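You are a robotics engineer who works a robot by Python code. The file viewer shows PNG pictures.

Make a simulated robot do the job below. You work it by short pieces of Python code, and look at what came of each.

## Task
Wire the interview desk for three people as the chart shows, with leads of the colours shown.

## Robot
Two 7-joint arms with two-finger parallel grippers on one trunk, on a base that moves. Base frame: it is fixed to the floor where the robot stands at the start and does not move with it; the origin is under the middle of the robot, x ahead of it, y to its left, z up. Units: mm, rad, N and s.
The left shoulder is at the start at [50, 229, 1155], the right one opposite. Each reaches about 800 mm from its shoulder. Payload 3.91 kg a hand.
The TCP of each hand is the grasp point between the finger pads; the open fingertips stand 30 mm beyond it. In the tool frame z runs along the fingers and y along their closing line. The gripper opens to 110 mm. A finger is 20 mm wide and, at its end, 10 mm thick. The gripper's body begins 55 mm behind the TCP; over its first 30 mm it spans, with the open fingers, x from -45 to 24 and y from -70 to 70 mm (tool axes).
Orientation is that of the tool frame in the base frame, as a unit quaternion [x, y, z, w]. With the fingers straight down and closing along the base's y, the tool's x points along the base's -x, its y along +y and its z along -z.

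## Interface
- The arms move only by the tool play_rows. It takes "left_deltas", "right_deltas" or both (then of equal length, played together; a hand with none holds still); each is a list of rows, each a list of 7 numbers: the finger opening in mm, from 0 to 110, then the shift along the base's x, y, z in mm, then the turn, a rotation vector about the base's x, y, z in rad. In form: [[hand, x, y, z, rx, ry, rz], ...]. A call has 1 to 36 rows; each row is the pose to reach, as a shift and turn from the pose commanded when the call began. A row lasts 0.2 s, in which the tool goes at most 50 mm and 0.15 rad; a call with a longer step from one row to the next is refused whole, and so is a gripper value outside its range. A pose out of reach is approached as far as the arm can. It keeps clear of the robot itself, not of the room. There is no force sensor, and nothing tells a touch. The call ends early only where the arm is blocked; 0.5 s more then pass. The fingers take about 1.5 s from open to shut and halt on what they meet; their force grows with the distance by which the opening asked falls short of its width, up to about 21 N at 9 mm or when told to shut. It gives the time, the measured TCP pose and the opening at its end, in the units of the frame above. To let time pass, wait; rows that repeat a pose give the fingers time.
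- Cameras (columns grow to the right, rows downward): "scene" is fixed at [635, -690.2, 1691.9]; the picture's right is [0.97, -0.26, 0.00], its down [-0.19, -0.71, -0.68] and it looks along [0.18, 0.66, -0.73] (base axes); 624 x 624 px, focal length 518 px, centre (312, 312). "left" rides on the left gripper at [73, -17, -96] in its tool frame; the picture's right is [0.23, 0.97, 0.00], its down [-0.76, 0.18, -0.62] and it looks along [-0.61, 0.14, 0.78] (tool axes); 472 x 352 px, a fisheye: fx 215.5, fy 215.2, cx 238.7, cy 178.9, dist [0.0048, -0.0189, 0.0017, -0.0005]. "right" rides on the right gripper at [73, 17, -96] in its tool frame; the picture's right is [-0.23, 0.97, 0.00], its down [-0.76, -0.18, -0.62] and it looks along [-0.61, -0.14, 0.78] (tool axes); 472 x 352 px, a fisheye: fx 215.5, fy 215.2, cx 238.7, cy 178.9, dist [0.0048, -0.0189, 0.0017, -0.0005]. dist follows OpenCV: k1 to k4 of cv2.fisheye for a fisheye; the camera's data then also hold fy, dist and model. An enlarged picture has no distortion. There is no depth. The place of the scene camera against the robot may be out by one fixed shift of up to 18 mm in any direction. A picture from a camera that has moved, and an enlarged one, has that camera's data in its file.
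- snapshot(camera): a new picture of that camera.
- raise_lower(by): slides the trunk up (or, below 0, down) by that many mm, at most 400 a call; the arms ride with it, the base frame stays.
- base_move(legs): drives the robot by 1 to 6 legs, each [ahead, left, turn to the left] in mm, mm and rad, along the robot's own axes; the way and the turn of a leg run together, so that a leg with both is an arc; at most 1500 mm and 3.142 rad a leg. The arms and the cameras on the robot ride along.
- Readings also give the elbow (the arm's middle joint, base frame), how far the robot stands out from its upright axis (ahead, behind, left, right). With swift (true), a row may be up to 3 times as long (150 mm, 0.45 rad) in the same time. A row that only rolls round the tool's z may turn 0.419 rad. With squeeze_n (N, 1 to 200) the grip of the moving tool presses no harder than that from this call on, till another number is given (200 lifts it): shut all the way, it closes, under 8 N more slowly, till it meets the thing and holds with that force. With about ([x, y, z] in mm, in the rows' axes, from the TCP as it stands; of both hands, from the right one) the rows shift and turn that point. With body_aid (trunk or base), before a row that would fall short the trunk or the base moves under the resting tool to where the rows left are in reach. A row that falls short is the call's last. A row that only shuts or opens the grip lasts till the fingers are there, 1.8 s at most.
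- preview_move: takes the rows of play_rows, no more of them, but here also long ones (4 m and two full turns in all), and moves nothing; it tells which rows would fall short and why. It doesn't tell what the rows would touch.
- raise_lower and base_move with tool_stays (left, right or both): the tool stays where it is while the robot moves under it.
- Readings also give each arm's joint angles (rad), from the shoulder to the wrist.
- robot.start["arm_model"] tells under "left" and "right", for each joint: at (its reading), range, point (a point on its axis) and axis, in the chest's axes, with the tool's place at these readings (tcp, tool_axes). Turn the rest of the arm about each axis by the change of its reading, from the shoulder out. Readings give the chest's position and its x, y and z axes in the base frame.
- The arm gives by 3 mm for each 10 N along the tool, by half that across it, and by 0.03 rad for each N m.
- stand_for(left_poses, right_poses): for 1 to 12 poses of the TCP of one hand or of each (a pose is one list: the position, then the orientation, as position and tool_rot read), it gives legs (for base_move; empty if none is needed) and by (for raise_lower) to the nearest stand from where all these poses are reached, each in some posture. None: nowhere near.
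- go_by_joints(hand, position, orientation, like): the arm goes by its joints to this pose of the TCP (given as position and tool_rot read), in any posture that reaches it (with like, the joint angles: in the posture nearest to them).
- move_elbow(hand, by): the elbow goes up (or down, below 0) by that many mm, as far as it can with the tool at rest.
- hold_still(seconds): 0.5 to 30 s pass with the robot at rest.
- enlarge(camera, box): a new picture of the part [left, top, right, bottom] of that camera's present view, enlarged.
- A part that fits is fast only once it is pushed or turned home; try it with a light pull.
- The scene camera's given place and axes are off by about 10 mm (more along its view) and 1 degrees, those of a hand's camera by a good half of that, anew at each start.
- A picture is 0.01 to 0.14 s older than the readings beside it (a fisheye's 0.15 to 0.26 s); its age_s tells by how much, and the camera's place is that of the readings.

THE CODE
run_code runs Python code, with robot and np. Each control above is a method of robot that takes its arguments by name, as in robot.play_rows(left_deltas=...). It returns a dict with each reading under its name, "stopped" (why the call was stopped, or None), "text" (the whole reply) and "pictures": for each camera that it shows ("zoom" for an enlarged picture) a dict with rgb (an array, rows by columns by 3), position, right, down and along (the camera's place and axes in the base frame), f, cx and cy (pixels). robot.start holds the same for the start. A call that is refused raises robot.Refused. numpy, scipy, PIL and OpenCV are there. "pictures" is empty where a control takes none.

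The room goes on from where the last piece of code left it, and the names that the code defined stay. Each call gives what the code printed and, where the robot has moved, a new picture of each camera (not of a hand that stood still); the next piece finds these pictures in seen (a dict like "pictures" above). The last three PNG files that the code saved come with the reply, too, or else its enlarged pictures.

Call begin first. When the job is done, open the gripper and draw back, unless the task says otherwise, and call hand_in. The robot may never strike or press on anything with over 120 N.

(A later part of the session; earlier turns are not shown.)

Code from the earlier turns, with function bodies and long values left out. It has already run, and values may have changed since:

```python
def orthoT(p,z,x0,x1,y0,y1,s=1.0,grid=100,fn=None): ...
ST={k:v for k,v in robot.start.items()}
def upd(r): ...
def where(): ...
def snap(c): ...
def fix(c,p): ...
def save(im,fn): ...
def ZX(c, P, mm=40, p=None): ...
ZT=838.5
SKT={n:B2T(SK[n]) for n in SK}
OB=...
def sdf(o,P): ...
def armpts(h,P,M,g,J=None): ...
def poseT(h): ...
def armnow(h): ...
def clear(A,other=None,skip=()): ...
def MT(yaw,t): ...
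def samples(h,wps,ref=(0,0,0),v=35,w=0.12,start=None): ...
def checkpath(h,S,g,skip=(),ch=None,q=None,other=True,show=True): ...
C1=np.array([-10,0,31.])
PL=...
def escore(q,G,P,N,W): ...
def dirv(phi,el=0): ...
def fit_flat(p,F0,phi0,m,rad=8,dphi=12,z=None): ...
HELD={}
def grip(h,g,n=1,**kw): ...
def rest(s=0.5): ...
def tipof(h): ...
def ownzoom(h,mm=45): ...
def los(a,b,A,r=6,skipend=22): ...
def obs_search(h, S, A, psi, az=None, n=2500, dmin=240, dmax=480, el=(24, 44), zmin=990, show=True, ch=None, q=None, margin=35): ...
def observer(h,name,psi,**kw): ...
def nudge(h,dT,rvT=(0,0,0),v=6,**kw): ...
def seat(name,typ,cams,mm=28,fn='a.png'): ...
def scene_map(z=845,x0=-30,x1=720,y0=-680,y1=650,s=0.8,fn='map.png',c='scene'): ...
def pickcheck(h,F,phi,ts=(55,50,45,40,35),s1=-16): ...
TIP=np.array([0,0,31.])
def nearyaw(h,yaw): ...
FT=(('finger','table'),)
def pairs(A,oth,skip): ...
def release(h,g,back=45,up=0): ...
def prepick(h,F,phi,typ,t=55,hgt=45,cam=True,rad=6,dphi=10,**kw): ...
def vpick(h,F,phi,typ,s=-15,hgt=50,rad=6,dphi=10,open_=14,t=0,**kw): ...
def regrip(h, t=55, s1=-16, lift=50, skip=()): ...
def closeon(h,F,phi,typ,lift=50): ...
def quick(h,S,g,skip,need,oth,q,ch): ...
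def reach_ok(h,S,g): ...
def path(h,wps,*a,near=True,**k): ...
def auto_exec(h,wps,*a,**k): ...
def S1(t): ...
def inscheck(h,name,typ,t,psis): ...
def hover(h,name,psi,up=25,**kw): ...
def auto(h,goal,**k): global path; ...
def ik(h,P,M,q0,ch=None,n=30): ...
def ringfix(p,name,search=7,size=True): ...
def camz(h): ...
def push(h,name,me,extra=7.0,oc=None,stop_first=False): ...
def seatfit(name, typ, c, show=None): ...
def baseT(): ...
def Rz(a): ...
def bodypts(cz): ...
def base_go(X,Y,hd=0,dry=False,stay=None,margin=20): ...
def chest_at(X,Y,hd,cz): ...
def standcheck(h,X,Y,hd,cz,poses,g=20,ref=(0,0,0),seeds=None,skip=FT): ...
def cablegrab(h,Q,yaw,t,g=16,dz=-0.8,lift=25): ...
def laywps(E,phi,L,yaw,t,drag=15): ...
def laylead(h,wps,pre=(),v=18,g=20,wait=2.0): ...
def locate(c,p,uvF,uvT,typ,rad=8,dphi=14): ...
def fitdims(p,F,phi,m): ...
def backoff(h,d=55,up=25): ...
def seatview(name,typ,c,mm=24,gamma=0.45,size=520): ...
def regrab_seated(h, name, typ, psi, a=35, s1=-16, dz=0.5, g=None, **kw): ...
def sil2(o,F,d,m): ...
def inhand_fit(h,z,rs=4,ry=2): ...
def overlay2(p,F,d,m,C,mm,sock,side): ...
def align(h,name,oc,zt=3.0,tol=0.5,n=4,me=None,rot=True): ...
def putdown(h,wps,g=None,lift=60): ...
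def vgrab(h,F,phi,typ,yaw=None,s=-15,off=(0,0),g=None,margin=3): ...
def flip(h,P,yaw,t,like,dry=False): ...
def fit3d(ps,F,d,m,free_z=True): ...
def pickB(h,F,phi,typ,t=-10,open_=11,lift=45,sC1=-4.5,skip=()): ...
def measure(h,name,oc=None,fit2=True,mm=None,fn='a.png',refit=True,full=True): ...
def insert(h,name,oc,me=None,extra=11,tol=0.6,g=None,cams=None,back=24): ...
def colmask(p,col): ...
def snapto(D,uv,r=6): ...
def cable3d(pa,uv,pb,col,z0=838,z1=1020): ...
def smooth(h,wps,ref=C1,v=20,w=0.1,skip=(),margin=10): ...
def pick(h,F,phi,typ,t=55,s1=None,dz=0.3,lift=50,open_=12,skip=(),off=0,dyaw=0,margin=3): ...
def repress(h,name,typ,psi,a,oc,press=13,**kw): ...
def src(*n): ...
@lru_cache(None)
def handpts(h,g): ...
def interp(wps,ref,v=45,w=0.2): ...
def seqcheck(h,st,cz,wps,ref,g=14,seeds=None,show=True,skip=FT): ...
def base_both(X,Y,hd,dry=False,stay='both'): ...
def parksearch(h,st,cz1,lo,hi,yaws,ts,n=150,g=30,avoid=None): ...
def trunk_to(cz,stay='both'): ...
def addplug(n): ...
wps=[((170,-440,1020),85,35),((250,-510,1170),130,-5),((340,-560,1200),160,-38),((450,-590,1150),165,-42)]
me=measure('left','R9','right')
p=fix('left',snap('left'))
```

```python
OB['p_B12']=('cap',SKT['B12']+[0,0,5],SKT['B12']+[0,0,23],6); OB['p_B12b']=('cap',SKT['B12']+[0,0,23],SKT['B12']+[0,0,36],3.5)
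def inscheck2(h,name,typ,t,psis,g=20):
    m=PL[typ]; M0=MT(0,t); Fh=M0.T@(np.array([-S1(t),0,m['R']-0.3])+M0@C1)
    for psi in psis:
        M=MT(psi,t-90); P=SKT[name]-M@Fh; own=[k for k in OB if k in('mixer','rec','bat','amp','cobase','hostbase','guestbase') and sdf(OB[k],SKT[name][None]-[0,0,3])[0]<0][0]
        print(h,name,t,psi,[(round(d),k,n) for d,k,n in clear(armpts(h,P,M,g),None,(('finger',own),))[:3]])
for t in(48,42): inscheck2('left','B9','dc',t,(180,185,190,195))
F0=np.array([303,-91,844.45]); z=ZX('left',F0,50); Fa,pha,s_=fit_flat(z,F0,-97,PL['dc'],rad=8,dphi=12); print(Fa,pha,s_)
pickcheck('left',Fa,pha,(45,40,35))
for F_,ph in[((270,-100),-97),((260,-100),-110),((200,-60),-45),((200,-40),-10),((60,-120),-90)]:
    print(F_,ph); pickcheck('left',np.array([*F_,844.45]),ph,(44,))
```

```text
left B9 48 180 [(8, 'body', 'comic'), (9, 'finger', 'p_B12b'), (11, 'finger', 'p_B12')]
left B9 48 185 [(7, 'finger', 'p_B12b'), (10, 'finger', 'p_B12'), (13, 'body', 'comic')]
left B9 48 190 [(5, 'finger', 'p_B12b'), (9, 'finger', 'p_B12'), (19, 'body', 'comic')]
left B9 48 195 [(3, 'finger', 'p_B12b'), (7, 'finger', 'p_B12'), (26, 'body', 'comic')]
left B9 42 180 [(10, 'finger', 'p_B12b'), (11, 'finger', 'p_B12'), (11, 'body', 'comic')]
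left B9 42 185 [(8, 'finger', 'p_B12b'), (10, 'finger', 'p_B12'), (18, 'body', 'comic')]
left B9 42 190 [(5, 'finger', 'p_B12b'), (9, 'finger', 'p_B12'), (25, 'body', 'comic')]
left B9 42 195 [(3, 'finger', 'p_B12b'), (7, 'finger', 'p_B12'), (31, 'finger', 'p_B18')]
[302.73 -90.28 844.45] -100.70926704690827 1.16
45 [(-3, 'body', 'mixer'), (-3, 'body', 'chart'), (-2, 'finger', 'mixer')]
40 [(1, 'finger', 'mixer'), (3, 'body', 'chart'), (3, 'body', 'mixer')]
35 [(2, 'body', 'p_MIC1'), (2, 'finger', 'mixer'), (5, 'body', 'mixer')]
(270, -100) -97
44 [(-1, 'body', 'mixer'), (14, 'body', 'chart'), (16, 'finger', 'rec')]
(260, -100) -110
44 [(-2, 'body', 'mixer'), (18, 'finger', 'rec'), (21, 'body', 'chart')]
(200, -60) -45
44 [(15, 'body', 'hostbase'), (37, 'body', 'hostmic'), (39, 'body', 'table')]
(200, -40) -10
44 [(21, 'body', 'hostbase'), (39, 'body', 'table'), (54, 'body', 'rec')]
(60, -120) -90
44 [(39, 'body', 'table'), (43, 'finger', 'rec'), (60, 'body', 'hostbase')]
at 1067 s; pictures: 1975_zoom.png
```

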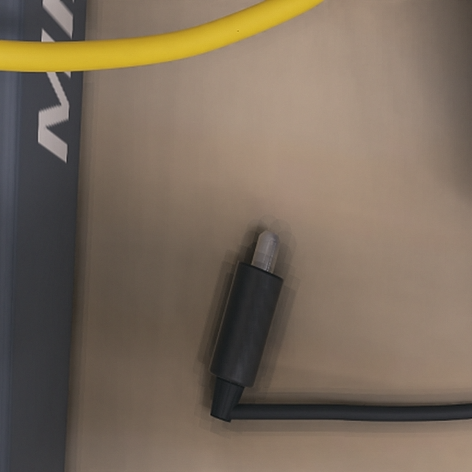

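```python
vpick('left',Fa,pha,'dc',s=-13,hgt=55,open_=13,margin=20)
wps=[((290,-80,950),-100,0),((200,-150,1080),-70,0),((130,-300,1090),-30,0),((120,-350,950),-10,0)]
path('left',wps,ref=TIP,v=18,margin=10); rest(1)
save(ZX('scene',np.array([120,-230,880.]),220)['rgb'],'b.png')
```

```text
[]
Traceback (most recent call last):
  File "code180", line 1, in <module>
    vpick('left',Fa,pha,'dc',s=-13,hgt=55,open_=13,margin=20)
    ~~~~~^^^^^^^^^^^^^^^^^^^^^^^^^^^^^^^^^^^^^^^^^^^^^^^^^^^^
  File "code38", line 4, in vpick
    auto(h,((Q[0],Q[1],ZT+hgt),phi,t),g=2*m['R']+open_,ref=TIP,post=[((Q[0],Q[1],ZT+1),phi,t)],**kw)
    ~~~~^^^^^^^^^^^^^^^^^^^^^^^^^^^^^^^^^^^^^^^^^^^^^^^^^^^^^^^^^^^^^^^^^^^^^^^^^^^^^^^^^^^^^^^^^^^^
  File "code37", line 23, in auto
    if min(p1.values())<8: raise Exception('goal clearance %s %s'%(min(p1,key=p1.get),min(p1.values())))
                           ^^^^^^^^^^^^^^^^^^^^^^^^^^^^^^^^^^^^^^^^^^^^^^^^^^^^^^^^^^^^^^^^^^^^^^^^^^^^^
Exception: goal clearance ('finger', 'mixer') 5.925059183343433
at 1067 s; pictures: none, as the robot has not moved
```

```python
grip('left',23,2)
vpick('left',Fa,pha,'dc',s=-13,hgt=55,open_=11,margin=15)
wps=[((290,-80,950),-100,0),((200,-150,1080),-70,0),((130,-300,1090),-30,0),((120,-350,950),-10,0)]
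path('left',wps,ref=TIP,v=18,margin=5); rest(1)
save(ZX('scene',np.array([120,-230,880.]),220)['rgb'],'b.png')
```

```text
[('ik j[] end', 72), ('ik j[] mid', 36), (('body', 'hostmic'), 15), (('fore', 'hostmic'), 8), ('ik j[2] mid', 5)]
Traceback (most recent call last):
  File "code181", line 2, in <module>
    vpick('left',Fa,pha,'dc',s=-13,hgt=55,open_=11,margin=15)
    ~~~~~^^^^^^^^^^^^^^^^^^^^^^^^^^^^^^^^^^^^^^^^^^^^^^^^^^^^
  File "code38", line 4, in vpick
    auto(h,((Q[0],Q[1],ZT+hgt),phi,t),g=2*m['R']+open_,ref=TIP,post=[((Q[0],Q[1],ZT+1),phi,t)],**kw)
    ~~~~^^^^^^^^^^^^^^^^^^^^^^^^^^^^^^^^^^^^^^^^^^^^^^^^^^^^^^^^^^^^^^^^^^^^^^^^^^^^^^^^^^^^^^^^^^^^
  File "code37", line 54, in auto
    raise Exception('no plan (%.0f s)'%(time.time()-T0))
Exception: no plan (32 s)
at 1068 s; pictures: scene, left
```

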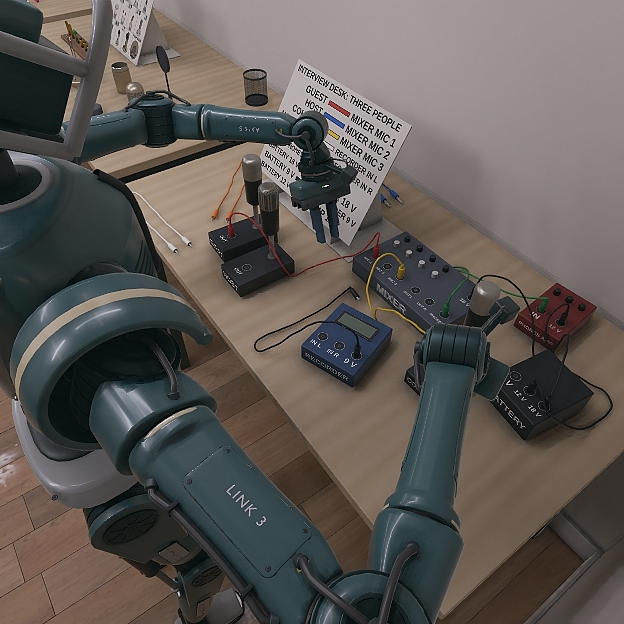

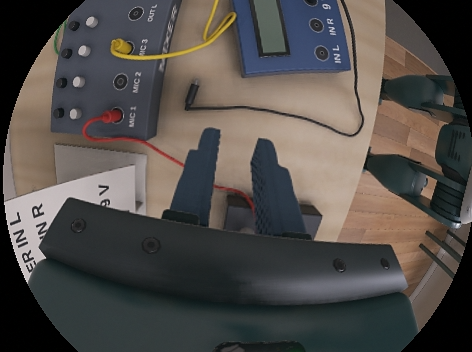

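```python
path('right',[((230,-480,1120),20,45)],v=30)
base_both(-245,-100,0); trunk_to(1235)
vpick('left',Fa,pha,'dc',s=-13,hgt=55,open_=11,margin=15)
wps=[((290,-80,950),-100,0),((200,-150,1080),-70,0),((130,-300,1090),-30,0),((120,-345,950),-10,0)]
checkpath('left',samples('left',wps,TIP),11)
```

```text
right rows 3 ik 0.0 [] q [ 1.2  1.4 -1.2  1.9 -1.8  0.8  0.2]
left 0.0 [ 1.31  0.54 -1.42  1.55 -1.59  1.31 -0.64] (89.4934760680278, 'fore', 'hostmic') [  72.  272. 1218.]
right 0.0 [ 1.08  1.57 -1.19  2.02 -1.74  0.69  0.17] (68.16117919520195, 'upper', 'wallR') [-174. -639. 1283.]
(132.0, 'trunk', 'table')
base [-243.4 -103.8    0.1]
left 0.0 [ 1.42  0.56 -1.42  1.58 -1.49  1.36 -0.62] (81.92389067184166, 'fore', 'hostmic')
right 0.0 [ 1.15  1.57 -1.09  2.04 -1.65  0.84  0.16] (82.1752994377481, 'upper', 'wallR')
plan [([305, -78, 894], -101, 0)]
left rows 5 ik 0.1 [(22, 'finger', 'mixer', 4), (30, 'fore', 'hostmic', 4)] q [ 1.4  0.1 -1.6  1.  -1.7  1.4 -0.8]
  now [(21, 'finger', 'mixer'), (23, 'fore', 'hostmic')]
plug [304.1 -89.5 844.4] -100.3 0.77
left rows 6 ik 0.0 [(7, 'fore', 'hostmic', 5), (9, 'finger', 'mixer', 5), (18, 'body', 'p_MIC3', 5), (19, 'body', 'p_MIC1', 5)] q [ 1.3  0.1 -1.6  0.9 -1.8  1.3 -0.9]
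Traceback (most recent call last):
  File "code182", line 3, in <module>
    vpick('left',Fa,pha,'dc',s=-13,hgt=55,open_=11,margin=15)
    ~~~~~^^^^^^^^^^^^^^^^^^^^^^^^^^^^^^^^^^^^^^^^^^^^^^^^^^^^
  File "code38", line 9, in vpick
    path(h,[((Q[0],Q[1],ZT+20),yw,t),((Q[0],Q[1],ZT+1.5+10*abs(np.sin(np.radians(t)))),yw,t)],ref=TIP,v=10,skip=FT,margin=3)
    ~~~~^^^^^^^^^^^^^^^^^^^^^^^^^^^^^^^^^^^^^^^^^^^^^^^^^^^^^^^^^^^^^^^^^^^^^^^^^^^^^^^^^^^^^^^^^^^^^^^^^^^^^^^^^^^^^^^^^^^^
  File "code40", line 9, in path
    return _path(h,out,*a,**k)
  File "code22", line 104, in path
    if bad: raise Exception('clearance %s'%bad)
            ^^^^^^^^^^^^^^^^^^^^^^^^^^^^^^^^^^^
Exception: clearance [(7, 'fore', 'hostmic', 5)]
at 1075 s; pictures: scene, right, left, a.png
```

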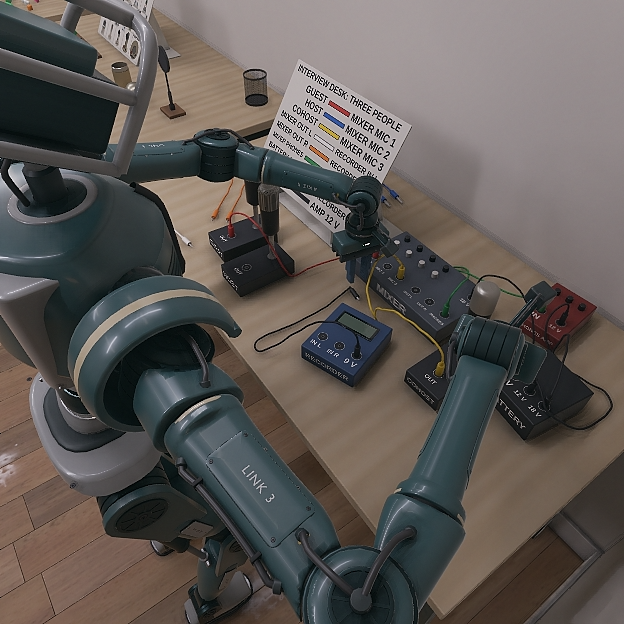

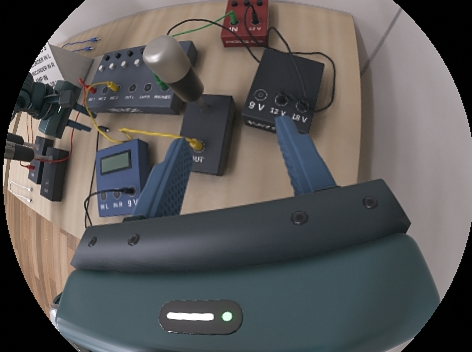

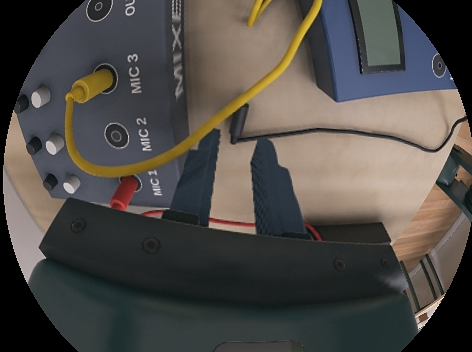

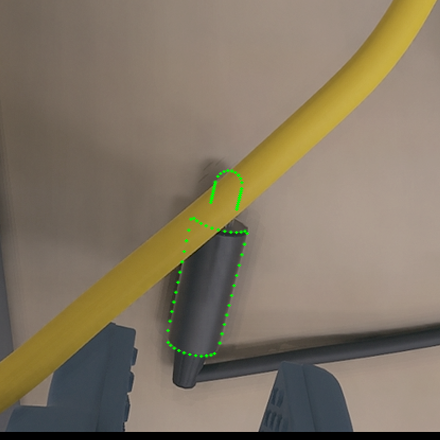

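```python
r=upd(robot.move_elbow(hand='left',by=60)); where()
Fa=np.array([303.4,-90,844.45]); pha=-100.5
Q=Fa-16*dirv(pha)
S=samples('left',[((Q[0],Q[1],ZT+2.5),pha,6)],TIP,10); ws,_,_=checkpath('left',S,23,FT)
```

```text
left T [305.5 -76.  924. ] z [ 0.  0. -1.] x [-0.19 -0.98  0.  ] g 22.6 elb [ 115.  130. 1217.] q [ 1.53  0.07 -1.99  1.   -1.37  1.2  -0.87]
right T [ 229.5 -477.7 1117.9] z [ 0.66  0.24 -0.71] x [0.67 0.24 0.71] g 60.7 elb [-173. -642. 1238.] q [ 1.17  1.56 -1.12  2.02 -1.66  0.84  0.15]
base T [-243. -104.] hd 0.1 chest z 1239.4 t 1075.8
left rows 6 ik 0.2 [(1, 'fore', 'hostmic', 5), (7, 'finger', 'mixer', 5), (10, 'body', 'p_MIC1', 5), (24, 'body', 'p_MIC3', 5)] q [ 1.3  0.1 -1.8  0.9 -1.5  1.2 -1. ]
at 1076 s; pictures: scene
```

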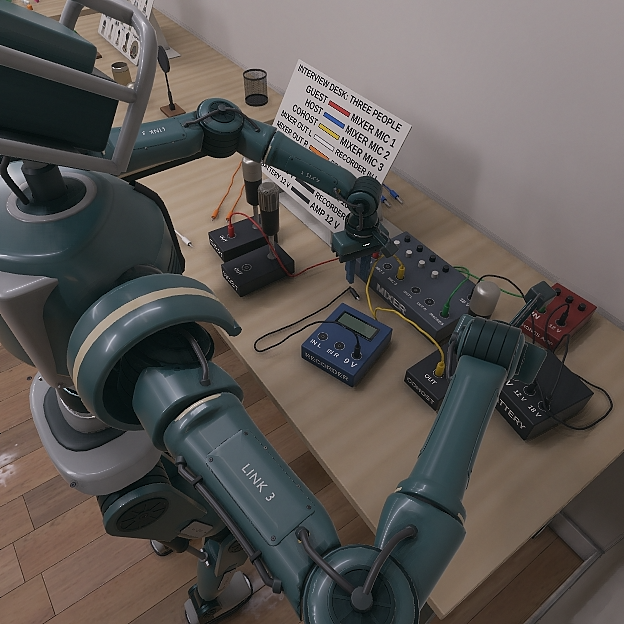

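```python
base_both(-243,-152,-3); where()
Q=Fa-15*dirv(pha)
path('left',[((Q[0],Q[1],ZT+30),pha,0)],ref=TIP,v=10,skip=FT,margin=3)
path('left',[((Q[0],Q[1],ZT+1.5),pha,0)],ref=TIP,v=8,skip=FT,margin=3); P,M=poseT('left'); print(P+M@TIP)
grip('left',0,2); print(ST['left_grip_width'])
HELD['left']=dict(typ='dc',F=np.array([15.,0,31-4.45]),d=np.array([1.,0,0]))
```

```text
left 0.2 [ 1.49  0.33 -1.86  1.21 -1.53  1.24 -0.83] (50.27296726280636, 'fore', 'hostmic') [ 121.  141. 1209.]
right 0.0 [ 1.19  1.38 -1.1   2.1  -1.84  0.94  0.37] (37.36469321094421, 'upper', 'wallR') [-146. -688. 1219.]
(129.38694366404593, 'trunk', 'table')
base [-246.7 -152.3   -3. ]
left T [305.6 -75.8 924.1] z [ 0. -0. -1.] x [-0.19 -0.98  0.  ] g 22.6 elb [ 121.  131. 1233.] q [ 1.57  0.29 -2.01  1.2  -1.4   1.16 -0.84]
right T [ 228.9 -477.7 1118.6] z [ 0.66  0.24 -0.71] x [0.67 0.24 0.7 ] g 60.7 elb [-149. -685. 1218.] q [ 1.18  1.37 -1.1   2.08 -1.84  0.95  0.35]
base T [-247. -152.] hd -3.0 chest z 1239.8 t 1077.8
left rows 3 ik 0.2 [(15, 'finger', 'mixer', 2), (29, 'body', 'p_MIC1', 2), (29, 'body', 'p_MIC3', 2), (37, 'fore', 'hostmic', 2)] q [ 1.5  0.3 -1.9  1.2 -1.5  1.2 -0.8]
  now [(15, 'finger', 'mixer'), (28, 'body', 'p_MIC3')]
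left rows 4 ik 0.2 [(9, 'finger', 'mixer', 3), (19, 'body', 'p_MIC1', 3), (19, 'body', 'p_MIC3', 3), (19, 'fore', 'hostmic', 3)] q [ 1.4  0.3 -1.9  1.1 -1.6  1.2 -0.9]
  now [(12, 'finger', 'mixer'), (19, 'body', 'p_MIC1')]
[304.02 -73.27 841.7 ]
10.6
at 1081 s; pictures: scene, left
```

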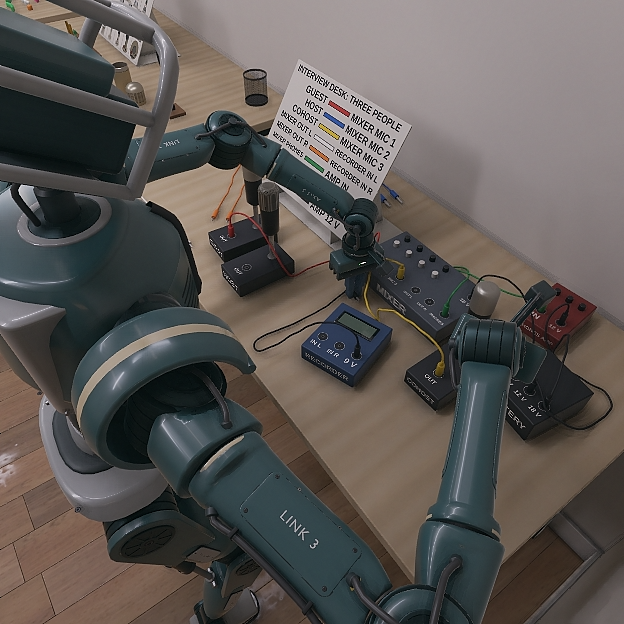

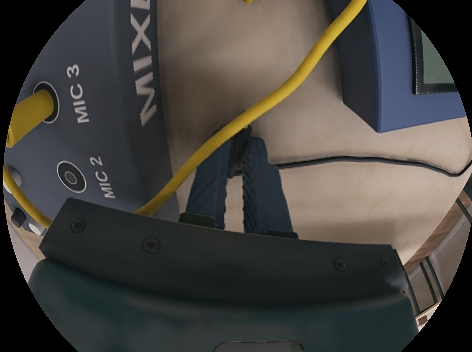

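```python
path('left',[((280,-68,ZT+14),-100,0),((240,-65,ZT+60),-100,0),((200,-90,1000),-95,0)],ref=TIP,v=14,skip=FT,margin=3)
path('right',[((240,-560,1130),0,55)],v=30)
wps=[((170,-190,1100),-65,5),((130,-310,1090),-30,5),((125,-350,950),-12,0)]
path('left',wps,ref=TIP,v=18,margin=10); rest(1)
save(ZX('scene',np.array([120,-230,880.]),220)['rgb'],'b.png'); where()
```

```text
left rows 17 ik 0.2 [(22, 'body', 'p_MIC1', 0), (25, 'fore', 'hostmic', 2), (29, 'body', 'p_MIC3', 0), (30, 'finger', 'mixer', 0)] q [ 1.6  0.5 -1.7  1.8 -1.5  1.4 -0.3]
right rows 4 ik 0.0 [(33, 'upper', 'wallR', 3), (35, 'fore', 'wallR', 3)] q [ 1.1  1.5 -1.1  2.1 -2.2  0.8  0.8]
left rows 27 ik 0.1 [] q [ 1.5 -0.3 -1.8  1.2 -1.5  1.4  1.3]
left T [ 126.2 -346.9  978.9] z [ 0. -0. -1.] x [ 0.98 -0.21  0.  ] g 10.6 elb [  88.  -67. 1277.] q [ 1.73 -0.37 -2.    1.18 -1.24  1.18  1.3 ]
right T [ 238.2 -561.2 1131.3] z [ 0.82  0.   -0.57] x [0.57 0.   0.82] g 60.7 elb [-187. -693. 1231.] q [ 1.1   1.5  -1.09  2.08 -2.18  0.8   0.75]
base T [-247. -152.] hd -3.0 chest z 1239.4 t 1093.5
at 1093 s; pictures: scene, right, left, b.png
```

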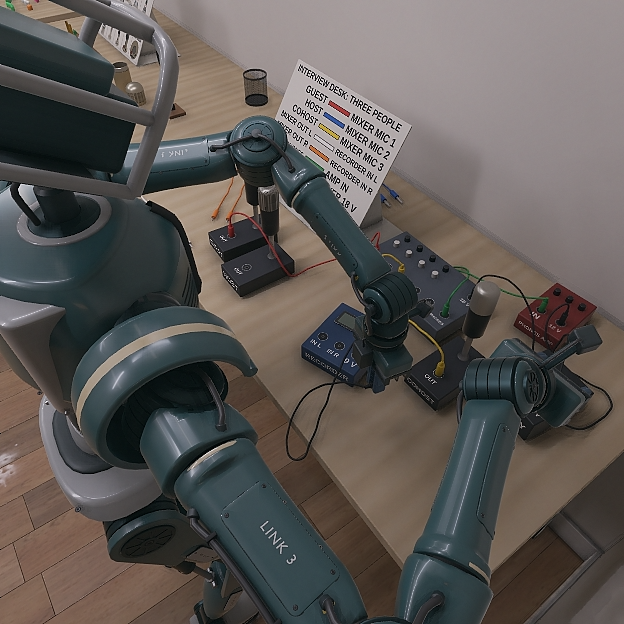

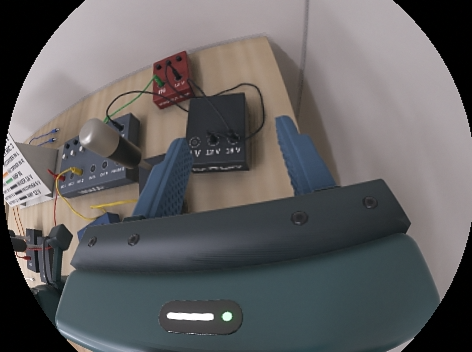

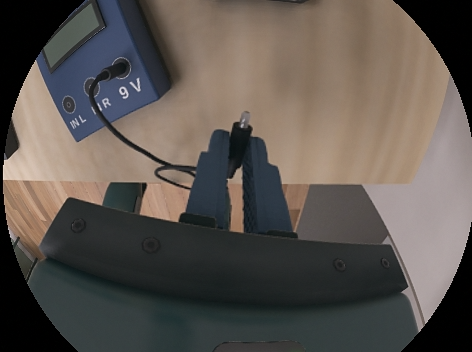

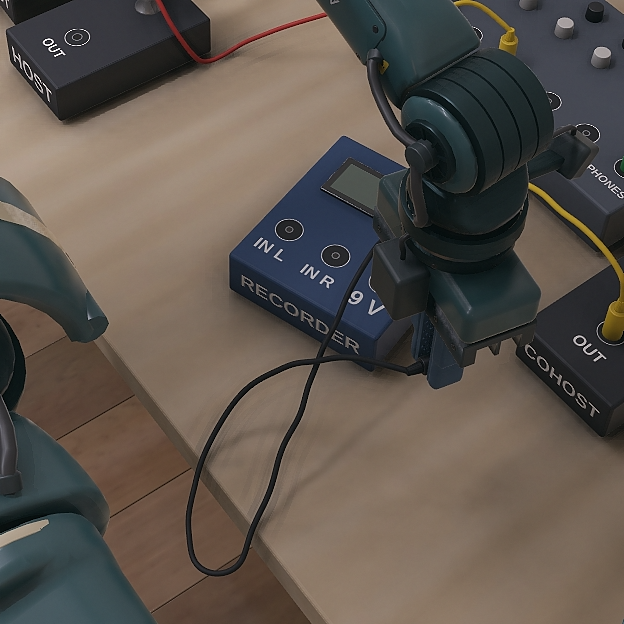

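```python
for F_,ph in[((200,-350),-5),((200,-380),-10),((190,-400),-25),((190,-400),10),((190,-430),-25)]:
    F_=np.array([*F_,844.45]); print(F_,ph); pickcheck('right',F_,ph,(42,))
    for t in(0,12):
        Q=F_-15*dirv(ph); q,e,J=ik('left',np.array([Q[0],Q[1],ZT+3])-MT(ph,t)@TIP,MT(ph,t),ST['left_joint angles'],n=80); print('   t',t,round(e,1),q.round(1))
```

```text
[ 200.   -350.    844.45] -5
42 [(20, 'body', 'rec'), (32, 'body', 'p_R9'), (34, 'finger', 'rec')]
   t 0 26.8 [ 1.2 -0.4 -1.6  0.7 -1.9  1.4  1.1]
   t 12 0.3 [ 1.4 -0.4 -2.   0.9 -1.7  1.1  1.4]
[ 200.   -380.    844.45] -10
42 [(27, 'body', 'rec'), (35, 'finger', 'cobase'), (42, 'body', 'table')]
   t 0 147.4 [ 1.1 -0.4 -1.6  0.5 -1.9  1.4  1. ]
   t 12 43.2 [ 1.1 -0.4 -1.6  0.8 -2.2  1.3  1.2]
[ 190.   -400.    844.45] -25
42 [(28, 'body', 'rec'), (39, 'finger', 'cobase'), (42, 'body', 'table')]
   t 0 225.0 [ 1.1 -0.4 -1.6  0.4 -2.   1.3  0.7]
   t 12 56.2 [ 1.1 -0.4 -1.6  0.8 -2.2  1.3  0.9]
[ 190.   -400.    844.45] 10
42 [(42, 'body', 'table'), (48, 'finger', 'cobase'), (76, 'body', 'rec')]
   t 0 273.1 [ 1.1 -0.4 -1.5  0.3 -2.   1.3  1.3]
   t 12 184.7 [ 1.1 -0.4 -1.6  0.6 -2.2  1.4  1.5]
[ 190.   -430.    844.45] -25
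42 [(39, 'finger', 'cobase'), (42, 'body', 'table'), (56, 'body', 'rec')]
   t 0 334.9 [ 1.1 -0.4 -1.5  0.2 -2.   1.3  0.6]
   t 12 170.1 [ 1.1 -0.4 -1.6  0.6 -2.2  1.3  0.9]
at 1093 s; pictures: none, as the robot has not moved
```

```python
Fa,pha=putdown('left',[((180,-348,ZT+60),0,12),((183,-348,ZT+4),2,12)],g=26,lift=70); where()
```

```text
left rows 8 ik 0.3 [(33, 'body', 'p_R9', 7), (34, 'body', 'rec', 7)] q [ 1.3 -0.4 -1.8  0.9 -1.9  1.3  1.5]
lies at [ 183.3 -361.   844.4] 23.2 0.23
left T [ 174.7 -349.1  945.1] z [ 0.21  0.01 -0.98] x [0.98 0.04 0.21] g 25.9 elb [  91.  -64. 1211.] q [ 1.5  -0.35 -1.87  1.09 -1.71  1.29  1.59]
right T [ 238.2 -561.2 1131.2] z [ 0.82  0.   -0.57] x [0.57 0.   0.82] g 60.7 elb [-184. -693. 1228.] q [ 1.12  1.5  -1.09  2.08 -2.18  0.81  0.75]
base T [-247. -152.] hd -3.0 chest z 1237.2 t 1098.1
at 1098 s; pictures: scene, left, c.png
```

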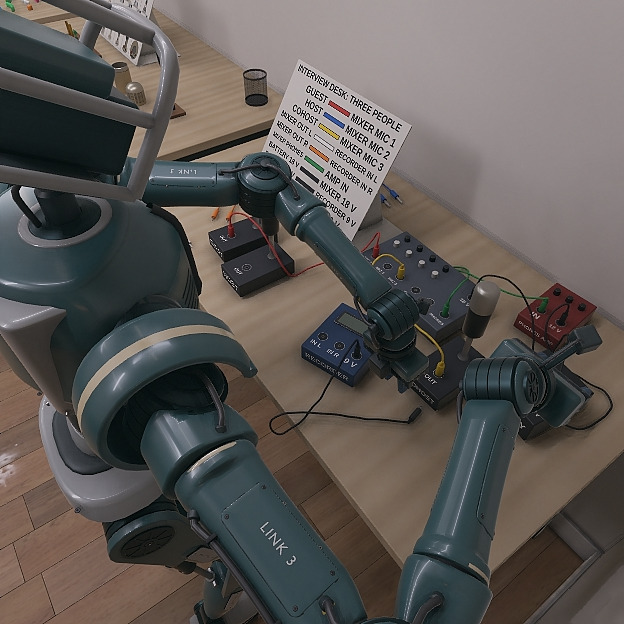

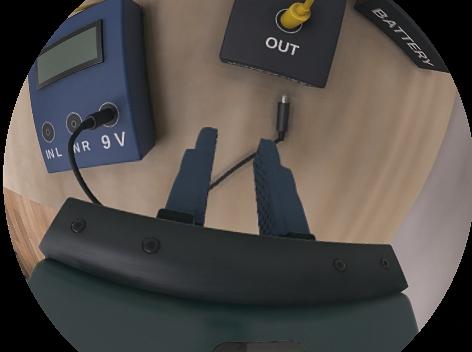

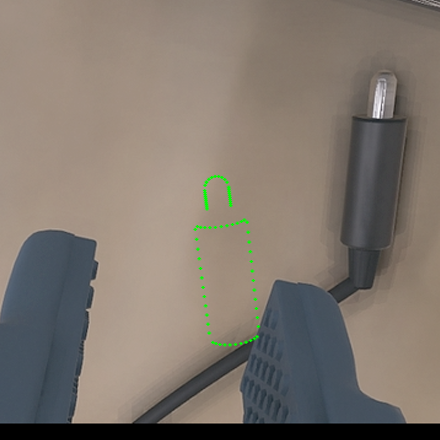

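```python
p=fix('left',snap('left')); Fa,pha=locate('left',p,(284,104),(284,95),'dc',rad=8,dphi=14)
path('left',[((190,-280,1060),-20,20),((250,-160,1130),-55,45)],g=110,v=30)
base_both(-300,-105,0); trunk_to(1260)
pickcheck('right',Fa,pha,(44,42))
Fa,pha=prepick('right',Fa,pha,'dc',t=43,hgt=50); where()
```

```text
plug [ 213.8 -388.4  844.4] 14.4 1.19
left rows 12 ik 0.1 [(26, 'finger', 'p_R9', 0)] q [ 1.7  0.7 -1.6  1.9 -1.8  0.8  0.5]
left 0.0 [ 1.66  0.38 -1.62  1.58 -1.72  0.8   0.33] (154.85752810125967, 'fore', 'hostmic') [  44.  222. 1267.]
right 0.0 [ 1.11  1.49 -1.08  1.83 -2.02  0.72  0.52] (31.495813506117315, 'upper', 'wallR') [-207. -641. 1229.]
(133.07793931809056, 'trunk', 'table')
base [-299.7 -104.7   -0.1]
left 0.0 [ 1.63  0.38 -1.64  1.59 -1.77  0.77  0.36] (158.98925028098623, 'fore', 'hostmic')
right 0.0 [ 1.06  1.49 -1.09  1.83 -2.05  0.67  0.54] (83.74822912710806, 'upper', 'wallR')
44 [(21, 'finger', 'cobase'), (39, 'body', 'table'), (68, 'body', 'rec')]
42 [(21, 'finger', 'cobase'), (42, 'body', 'table'), (67, 'body', 'rec')]
plan [([200, -392, 888], 14, 43)]
right rows 9 ik 0.0 [(28, 'finger', 'cobase', 8)] q [ 0.7  1.2 -1.2  1.9 -2.6  0.7  0.8]
plug [ 213.4 -389.1  844.4] 14.2 1.39
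43 [(22, 'finger', 'cobase'), (40, 'body', 'table'), (68, 'body', 'rec')]
left T [ 249.1 -162.  1128.2] z [ 0.41 -0.58 -0.71] x [ 0.4  -0.58  0.71] g 109.7 elb [  43.  218. 1295.] q [ 1.7   0.37 -1.73  1.59 -1.72  0.7   0.38]
right T [ 187.  -392.5  915.8] z [ 0.66  0.17 -0.73] x [0.71 0.18 0.68] g 33.4 elb [-150. -612. 1158.] q [ 0.75  1.16 -1.27  1.92 -2.64  0.66  0.91]
base T [-300. -105.] hd -0.1 chest z 1257.8 t 1107.1
at 1107 s; pictures: scene, right, left, a.png
```

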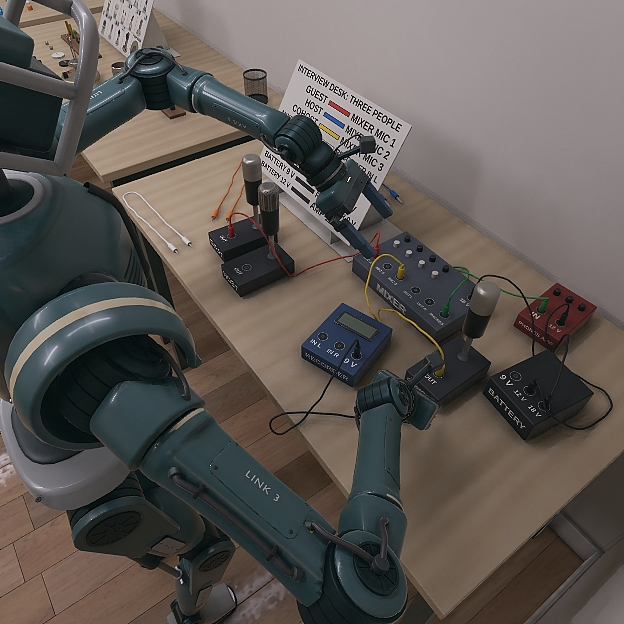

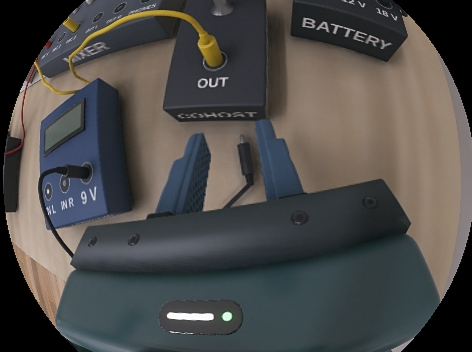

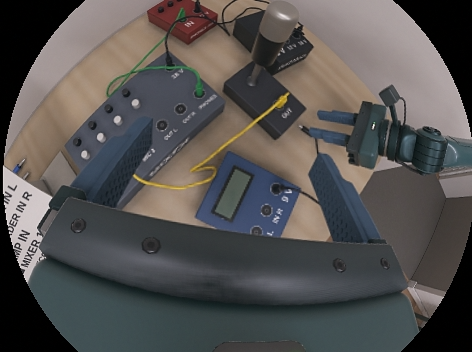

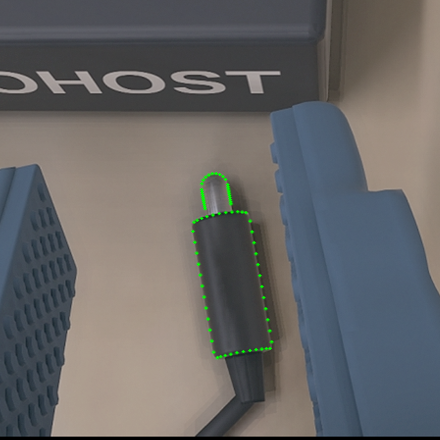

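```python
pick('right',Fa,pha,'dc',t=43,lift=55); 
wps=[((170,-420,1000),30,35),((190,-500,1060),100,5),((250,-520,1050),160,-30),((340,-480,1000),186,-47),(SKT['B9']+[-8,0,20],186,-47)]
ws,_,_=checkpath('right',samples('right',wps,C1),11); where()
```

```text
right rows 4 ik 0.1 [(24, 'finger', 'cobase', 0)] q [ 0.5  1.1 -1.1  1.9 -2.7  0.6  0.8]
  now [(25, 'finger', 'cobase'), (57, 'body', 'table')]
correct [0.1 0.7] score 1.34
fit [ 214.5 -390.7  844.4] 15.7 1.09
width 10.7 10.7 refit ([-0.0, -0.12, -0.54], 1.48) F [ 8.1  0.4 38.7] d [ 0.73 -0.01  0.69]
right rows 35 ik 0.2 [(5, 'finger', 'bat', 34), (15, 'finger', 'p_B12', 34), (18, 'finger', 'p_B12b', 34), (27, 'body', 'comic', 34)] q [ 1.3  0.9 -1.7  1.3 -2.2  0.4 -2.4]
left T [ 248.6 -161.5 1129.2] z [ 0.41 -0.58 -0.71] x [ 0.4  -0.58  0.71] g 109.7 elb [  43.  218. 1295.] q [ 1.71  0.37 -1.73  1.59 -1.72  0.7   0.38]
right T [ 183.1 -399.8  922.9] z [ 0.66  0.17 -0.73] x [0.71 0.18 0.68] g 10.7 elb [-153. -617. 1166.] q [ 0.76  1.2  -1.28  1.94 -2.62  0.65  0.9 ]
base T [-300. -105.] hd -0.1 chest z 1257.6 t 1113.9
at 1114 s; pictures: scene, right, b.png
```

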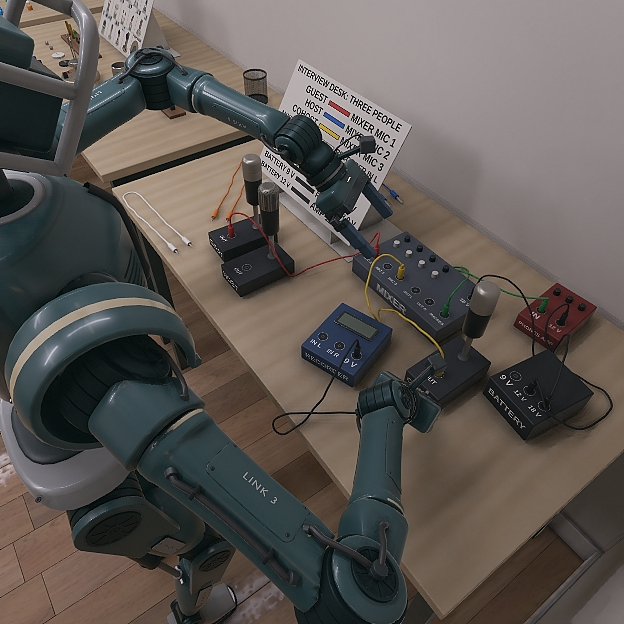

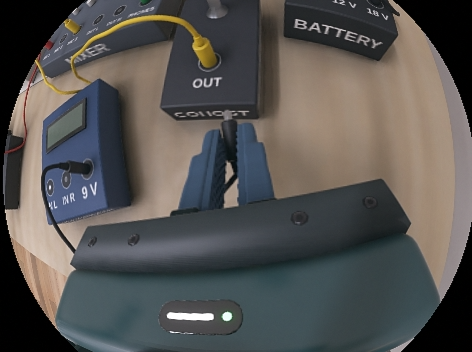

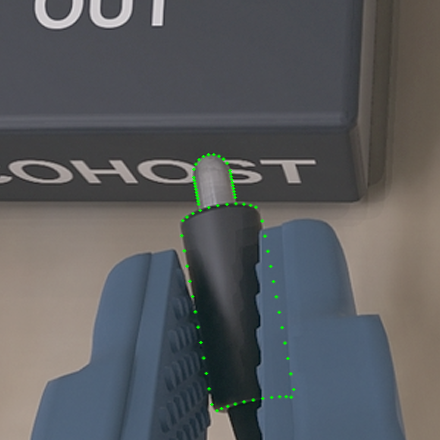

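```python
wps=[((170,-420,1000),30,35),((190,-500,1060),100,5),((270,-560,1100),160,-30),((350,-490,1020),186,-47)]
path('right',wps,ref=C1,v=20,w=0.1,margin=15)
hover('right','B9',186,up=30,v=14,margin=12)
save(ZX('scene',np.array([250,-400,880.]),260)['rgb'],'b.png')
out=obs_search('left',SKT['B9'],armnow('right'),186,az=(60,135),n=5000,dmax=620,el=(22,48))
```

```text
right rows 42 ik 0.1 [] q [ 1.4  1.1 -1.7  1.5 -2.   0.6 -2.6]
plan [([384, -458, 928], 186, -47)]
right rows 6 ik 0.1 [(17, 'body', 'comic', 5), (23, 'finger', 'p_B12b', 5), (27, 'finger', 'p_B12', 5)] q [ 1.3  0.9 -1.6  1.2 -2.1  0.5 -2.6]
  now [(17, 'body', 'comic'), (21, 'finger', 'p_B12b')]
obs 5.4 [ 383. -155. 1048.] [294.  54.  90.  36. 419.]
obs 7.0 [ 137. -220. 1024.] [283.  73. 129.  28. 444.]
obs 7.3 [ 399.  -85. 1177.] [286.  73.  88.  39. 569.]
at 1126 s; pictures: scene, right, b.png
```

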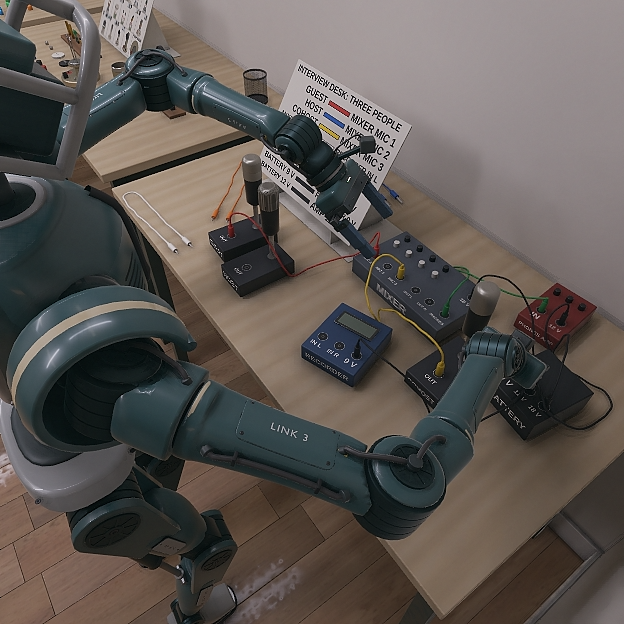

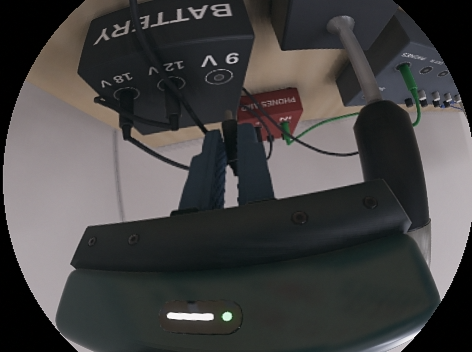

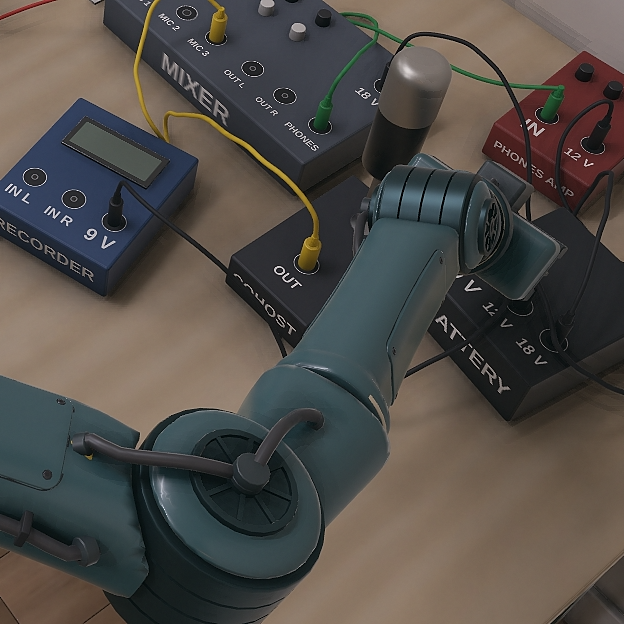

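```python
x=out[0]; auto('left',(x[1],x[2],x[3]),g=110,tries=40,margin=30,v=40,w=0.14)
H=HELD['right']; a=np.degrees(np.arctan2(H['d'][0],H['d'][2]))
path('right',[(SKT['B9']+[0,0,14],186,-a)],ref=tipof('right'),v=8,margin=3); rest(1)
me=measure('right','B9','left')
save(np.clip(255*(me['im']/255.)**0.55,0,255).astype(np.uint8),'a.png')
```

```text
plan [([383, -155, 1048], -66, 54)]
left rows 4 ik 0.1 [] q [ 1.3  0.  -1.4  0.6 -1.1  0.8 -1. ]
right rows 3 ik 0.2 [(17, 'body', 'comic', 1), (20, 'finger', 'p_B12', 2), (22, 'finger', 'p_B12b', 1), (28, 'finger', 'bat', 2)] q [ 1.2  0.9 -1.6  1.2 -2.1  0.5 -2.6]
  now [(15, 'finger', 'p_B12'), (17, 'body', 'comic')]
own ([-0.01, 0.42, -0.24], 1.26) ring (90, 10.2) e [-2.4  1.6 11.2] | side [ 1.1  1.1 -0. ] sc 0.93 ring 90 e [-1.5  1.6 10.8] axis [-1.4 -0.2]
at 1129 s; pictures: scene, right, left, a.png
```

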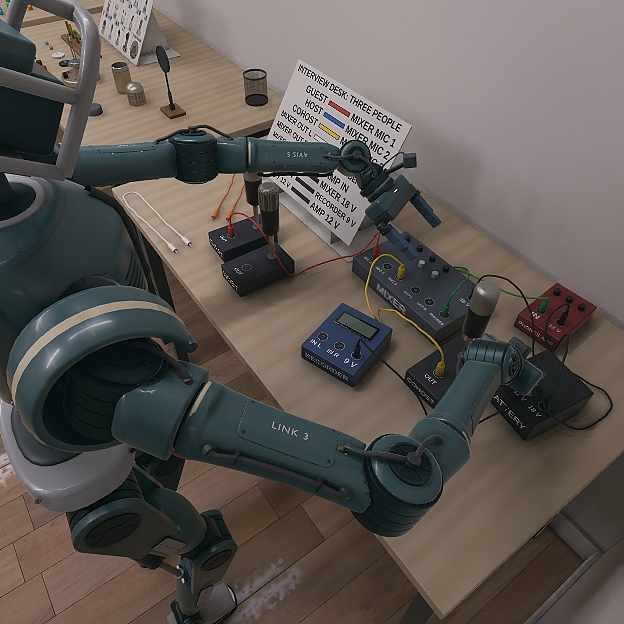

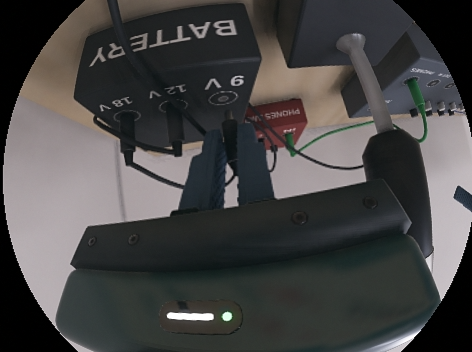

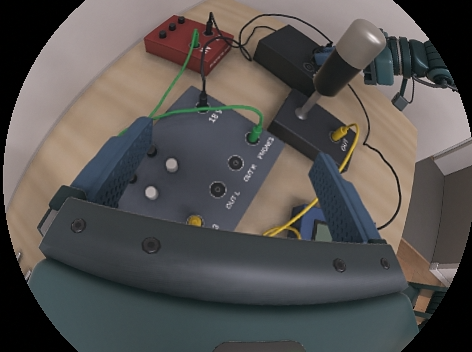

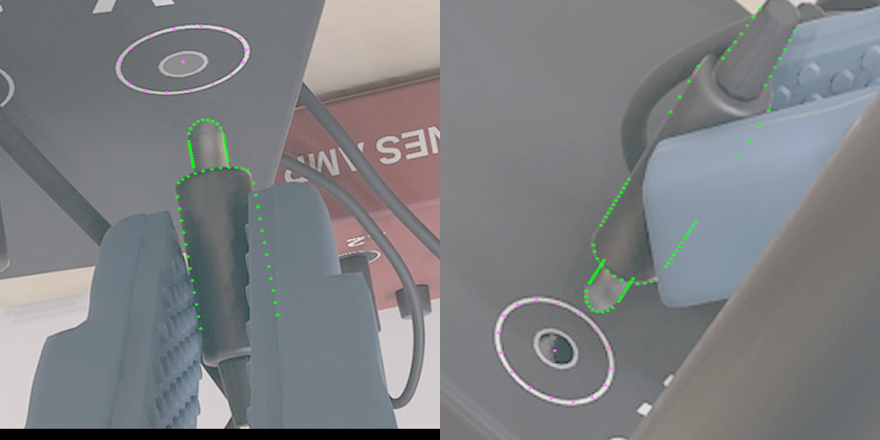

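```python
insert('right','B9','left',me=me,extra=11,tol=0.6,cams=['right','left'],g=19)
save(np.hstack([seatview('B9','dc',c,gamma=.45,size=450) for c in ('right','left')]),'b.png')
```

```text
own None ring (83, 10.39) e [ 0.4 -0.3  2.7] | side [ 0.3 -0.   0.1] sc 0.87 ring 81 e [ 0.7 -0.3  2.6] axis [-0.2  0. ]
own None ring (85, 10.33) e [0.  0.2 3.7] | side [-0.2  0.  -0. ] sc 0.82 ring 82 e [-0.1  0.2  3.8] axis [-0.1  0. ]
own None ring (82, 10.22) e [ 0.1  0.3 -2.9] axis [0.1 0.1]
need 13.6 cmd/travel [(9.7, 6.7), (16.6, 8.8), (18.6, 9.2), (20.6, 9.4), (22.6, 13.1), (24.6, 13.9)]
right elev 21 ring (71, np.float64(10.19))
left elev 37 ring (71, np.float64(10.27))
right elev 21 ring (71, np.float64(10.19))
left elev 37 ring (71, np.float64(10.27))
at 1142 s; pictures: scene, right, a.png, b.png
```

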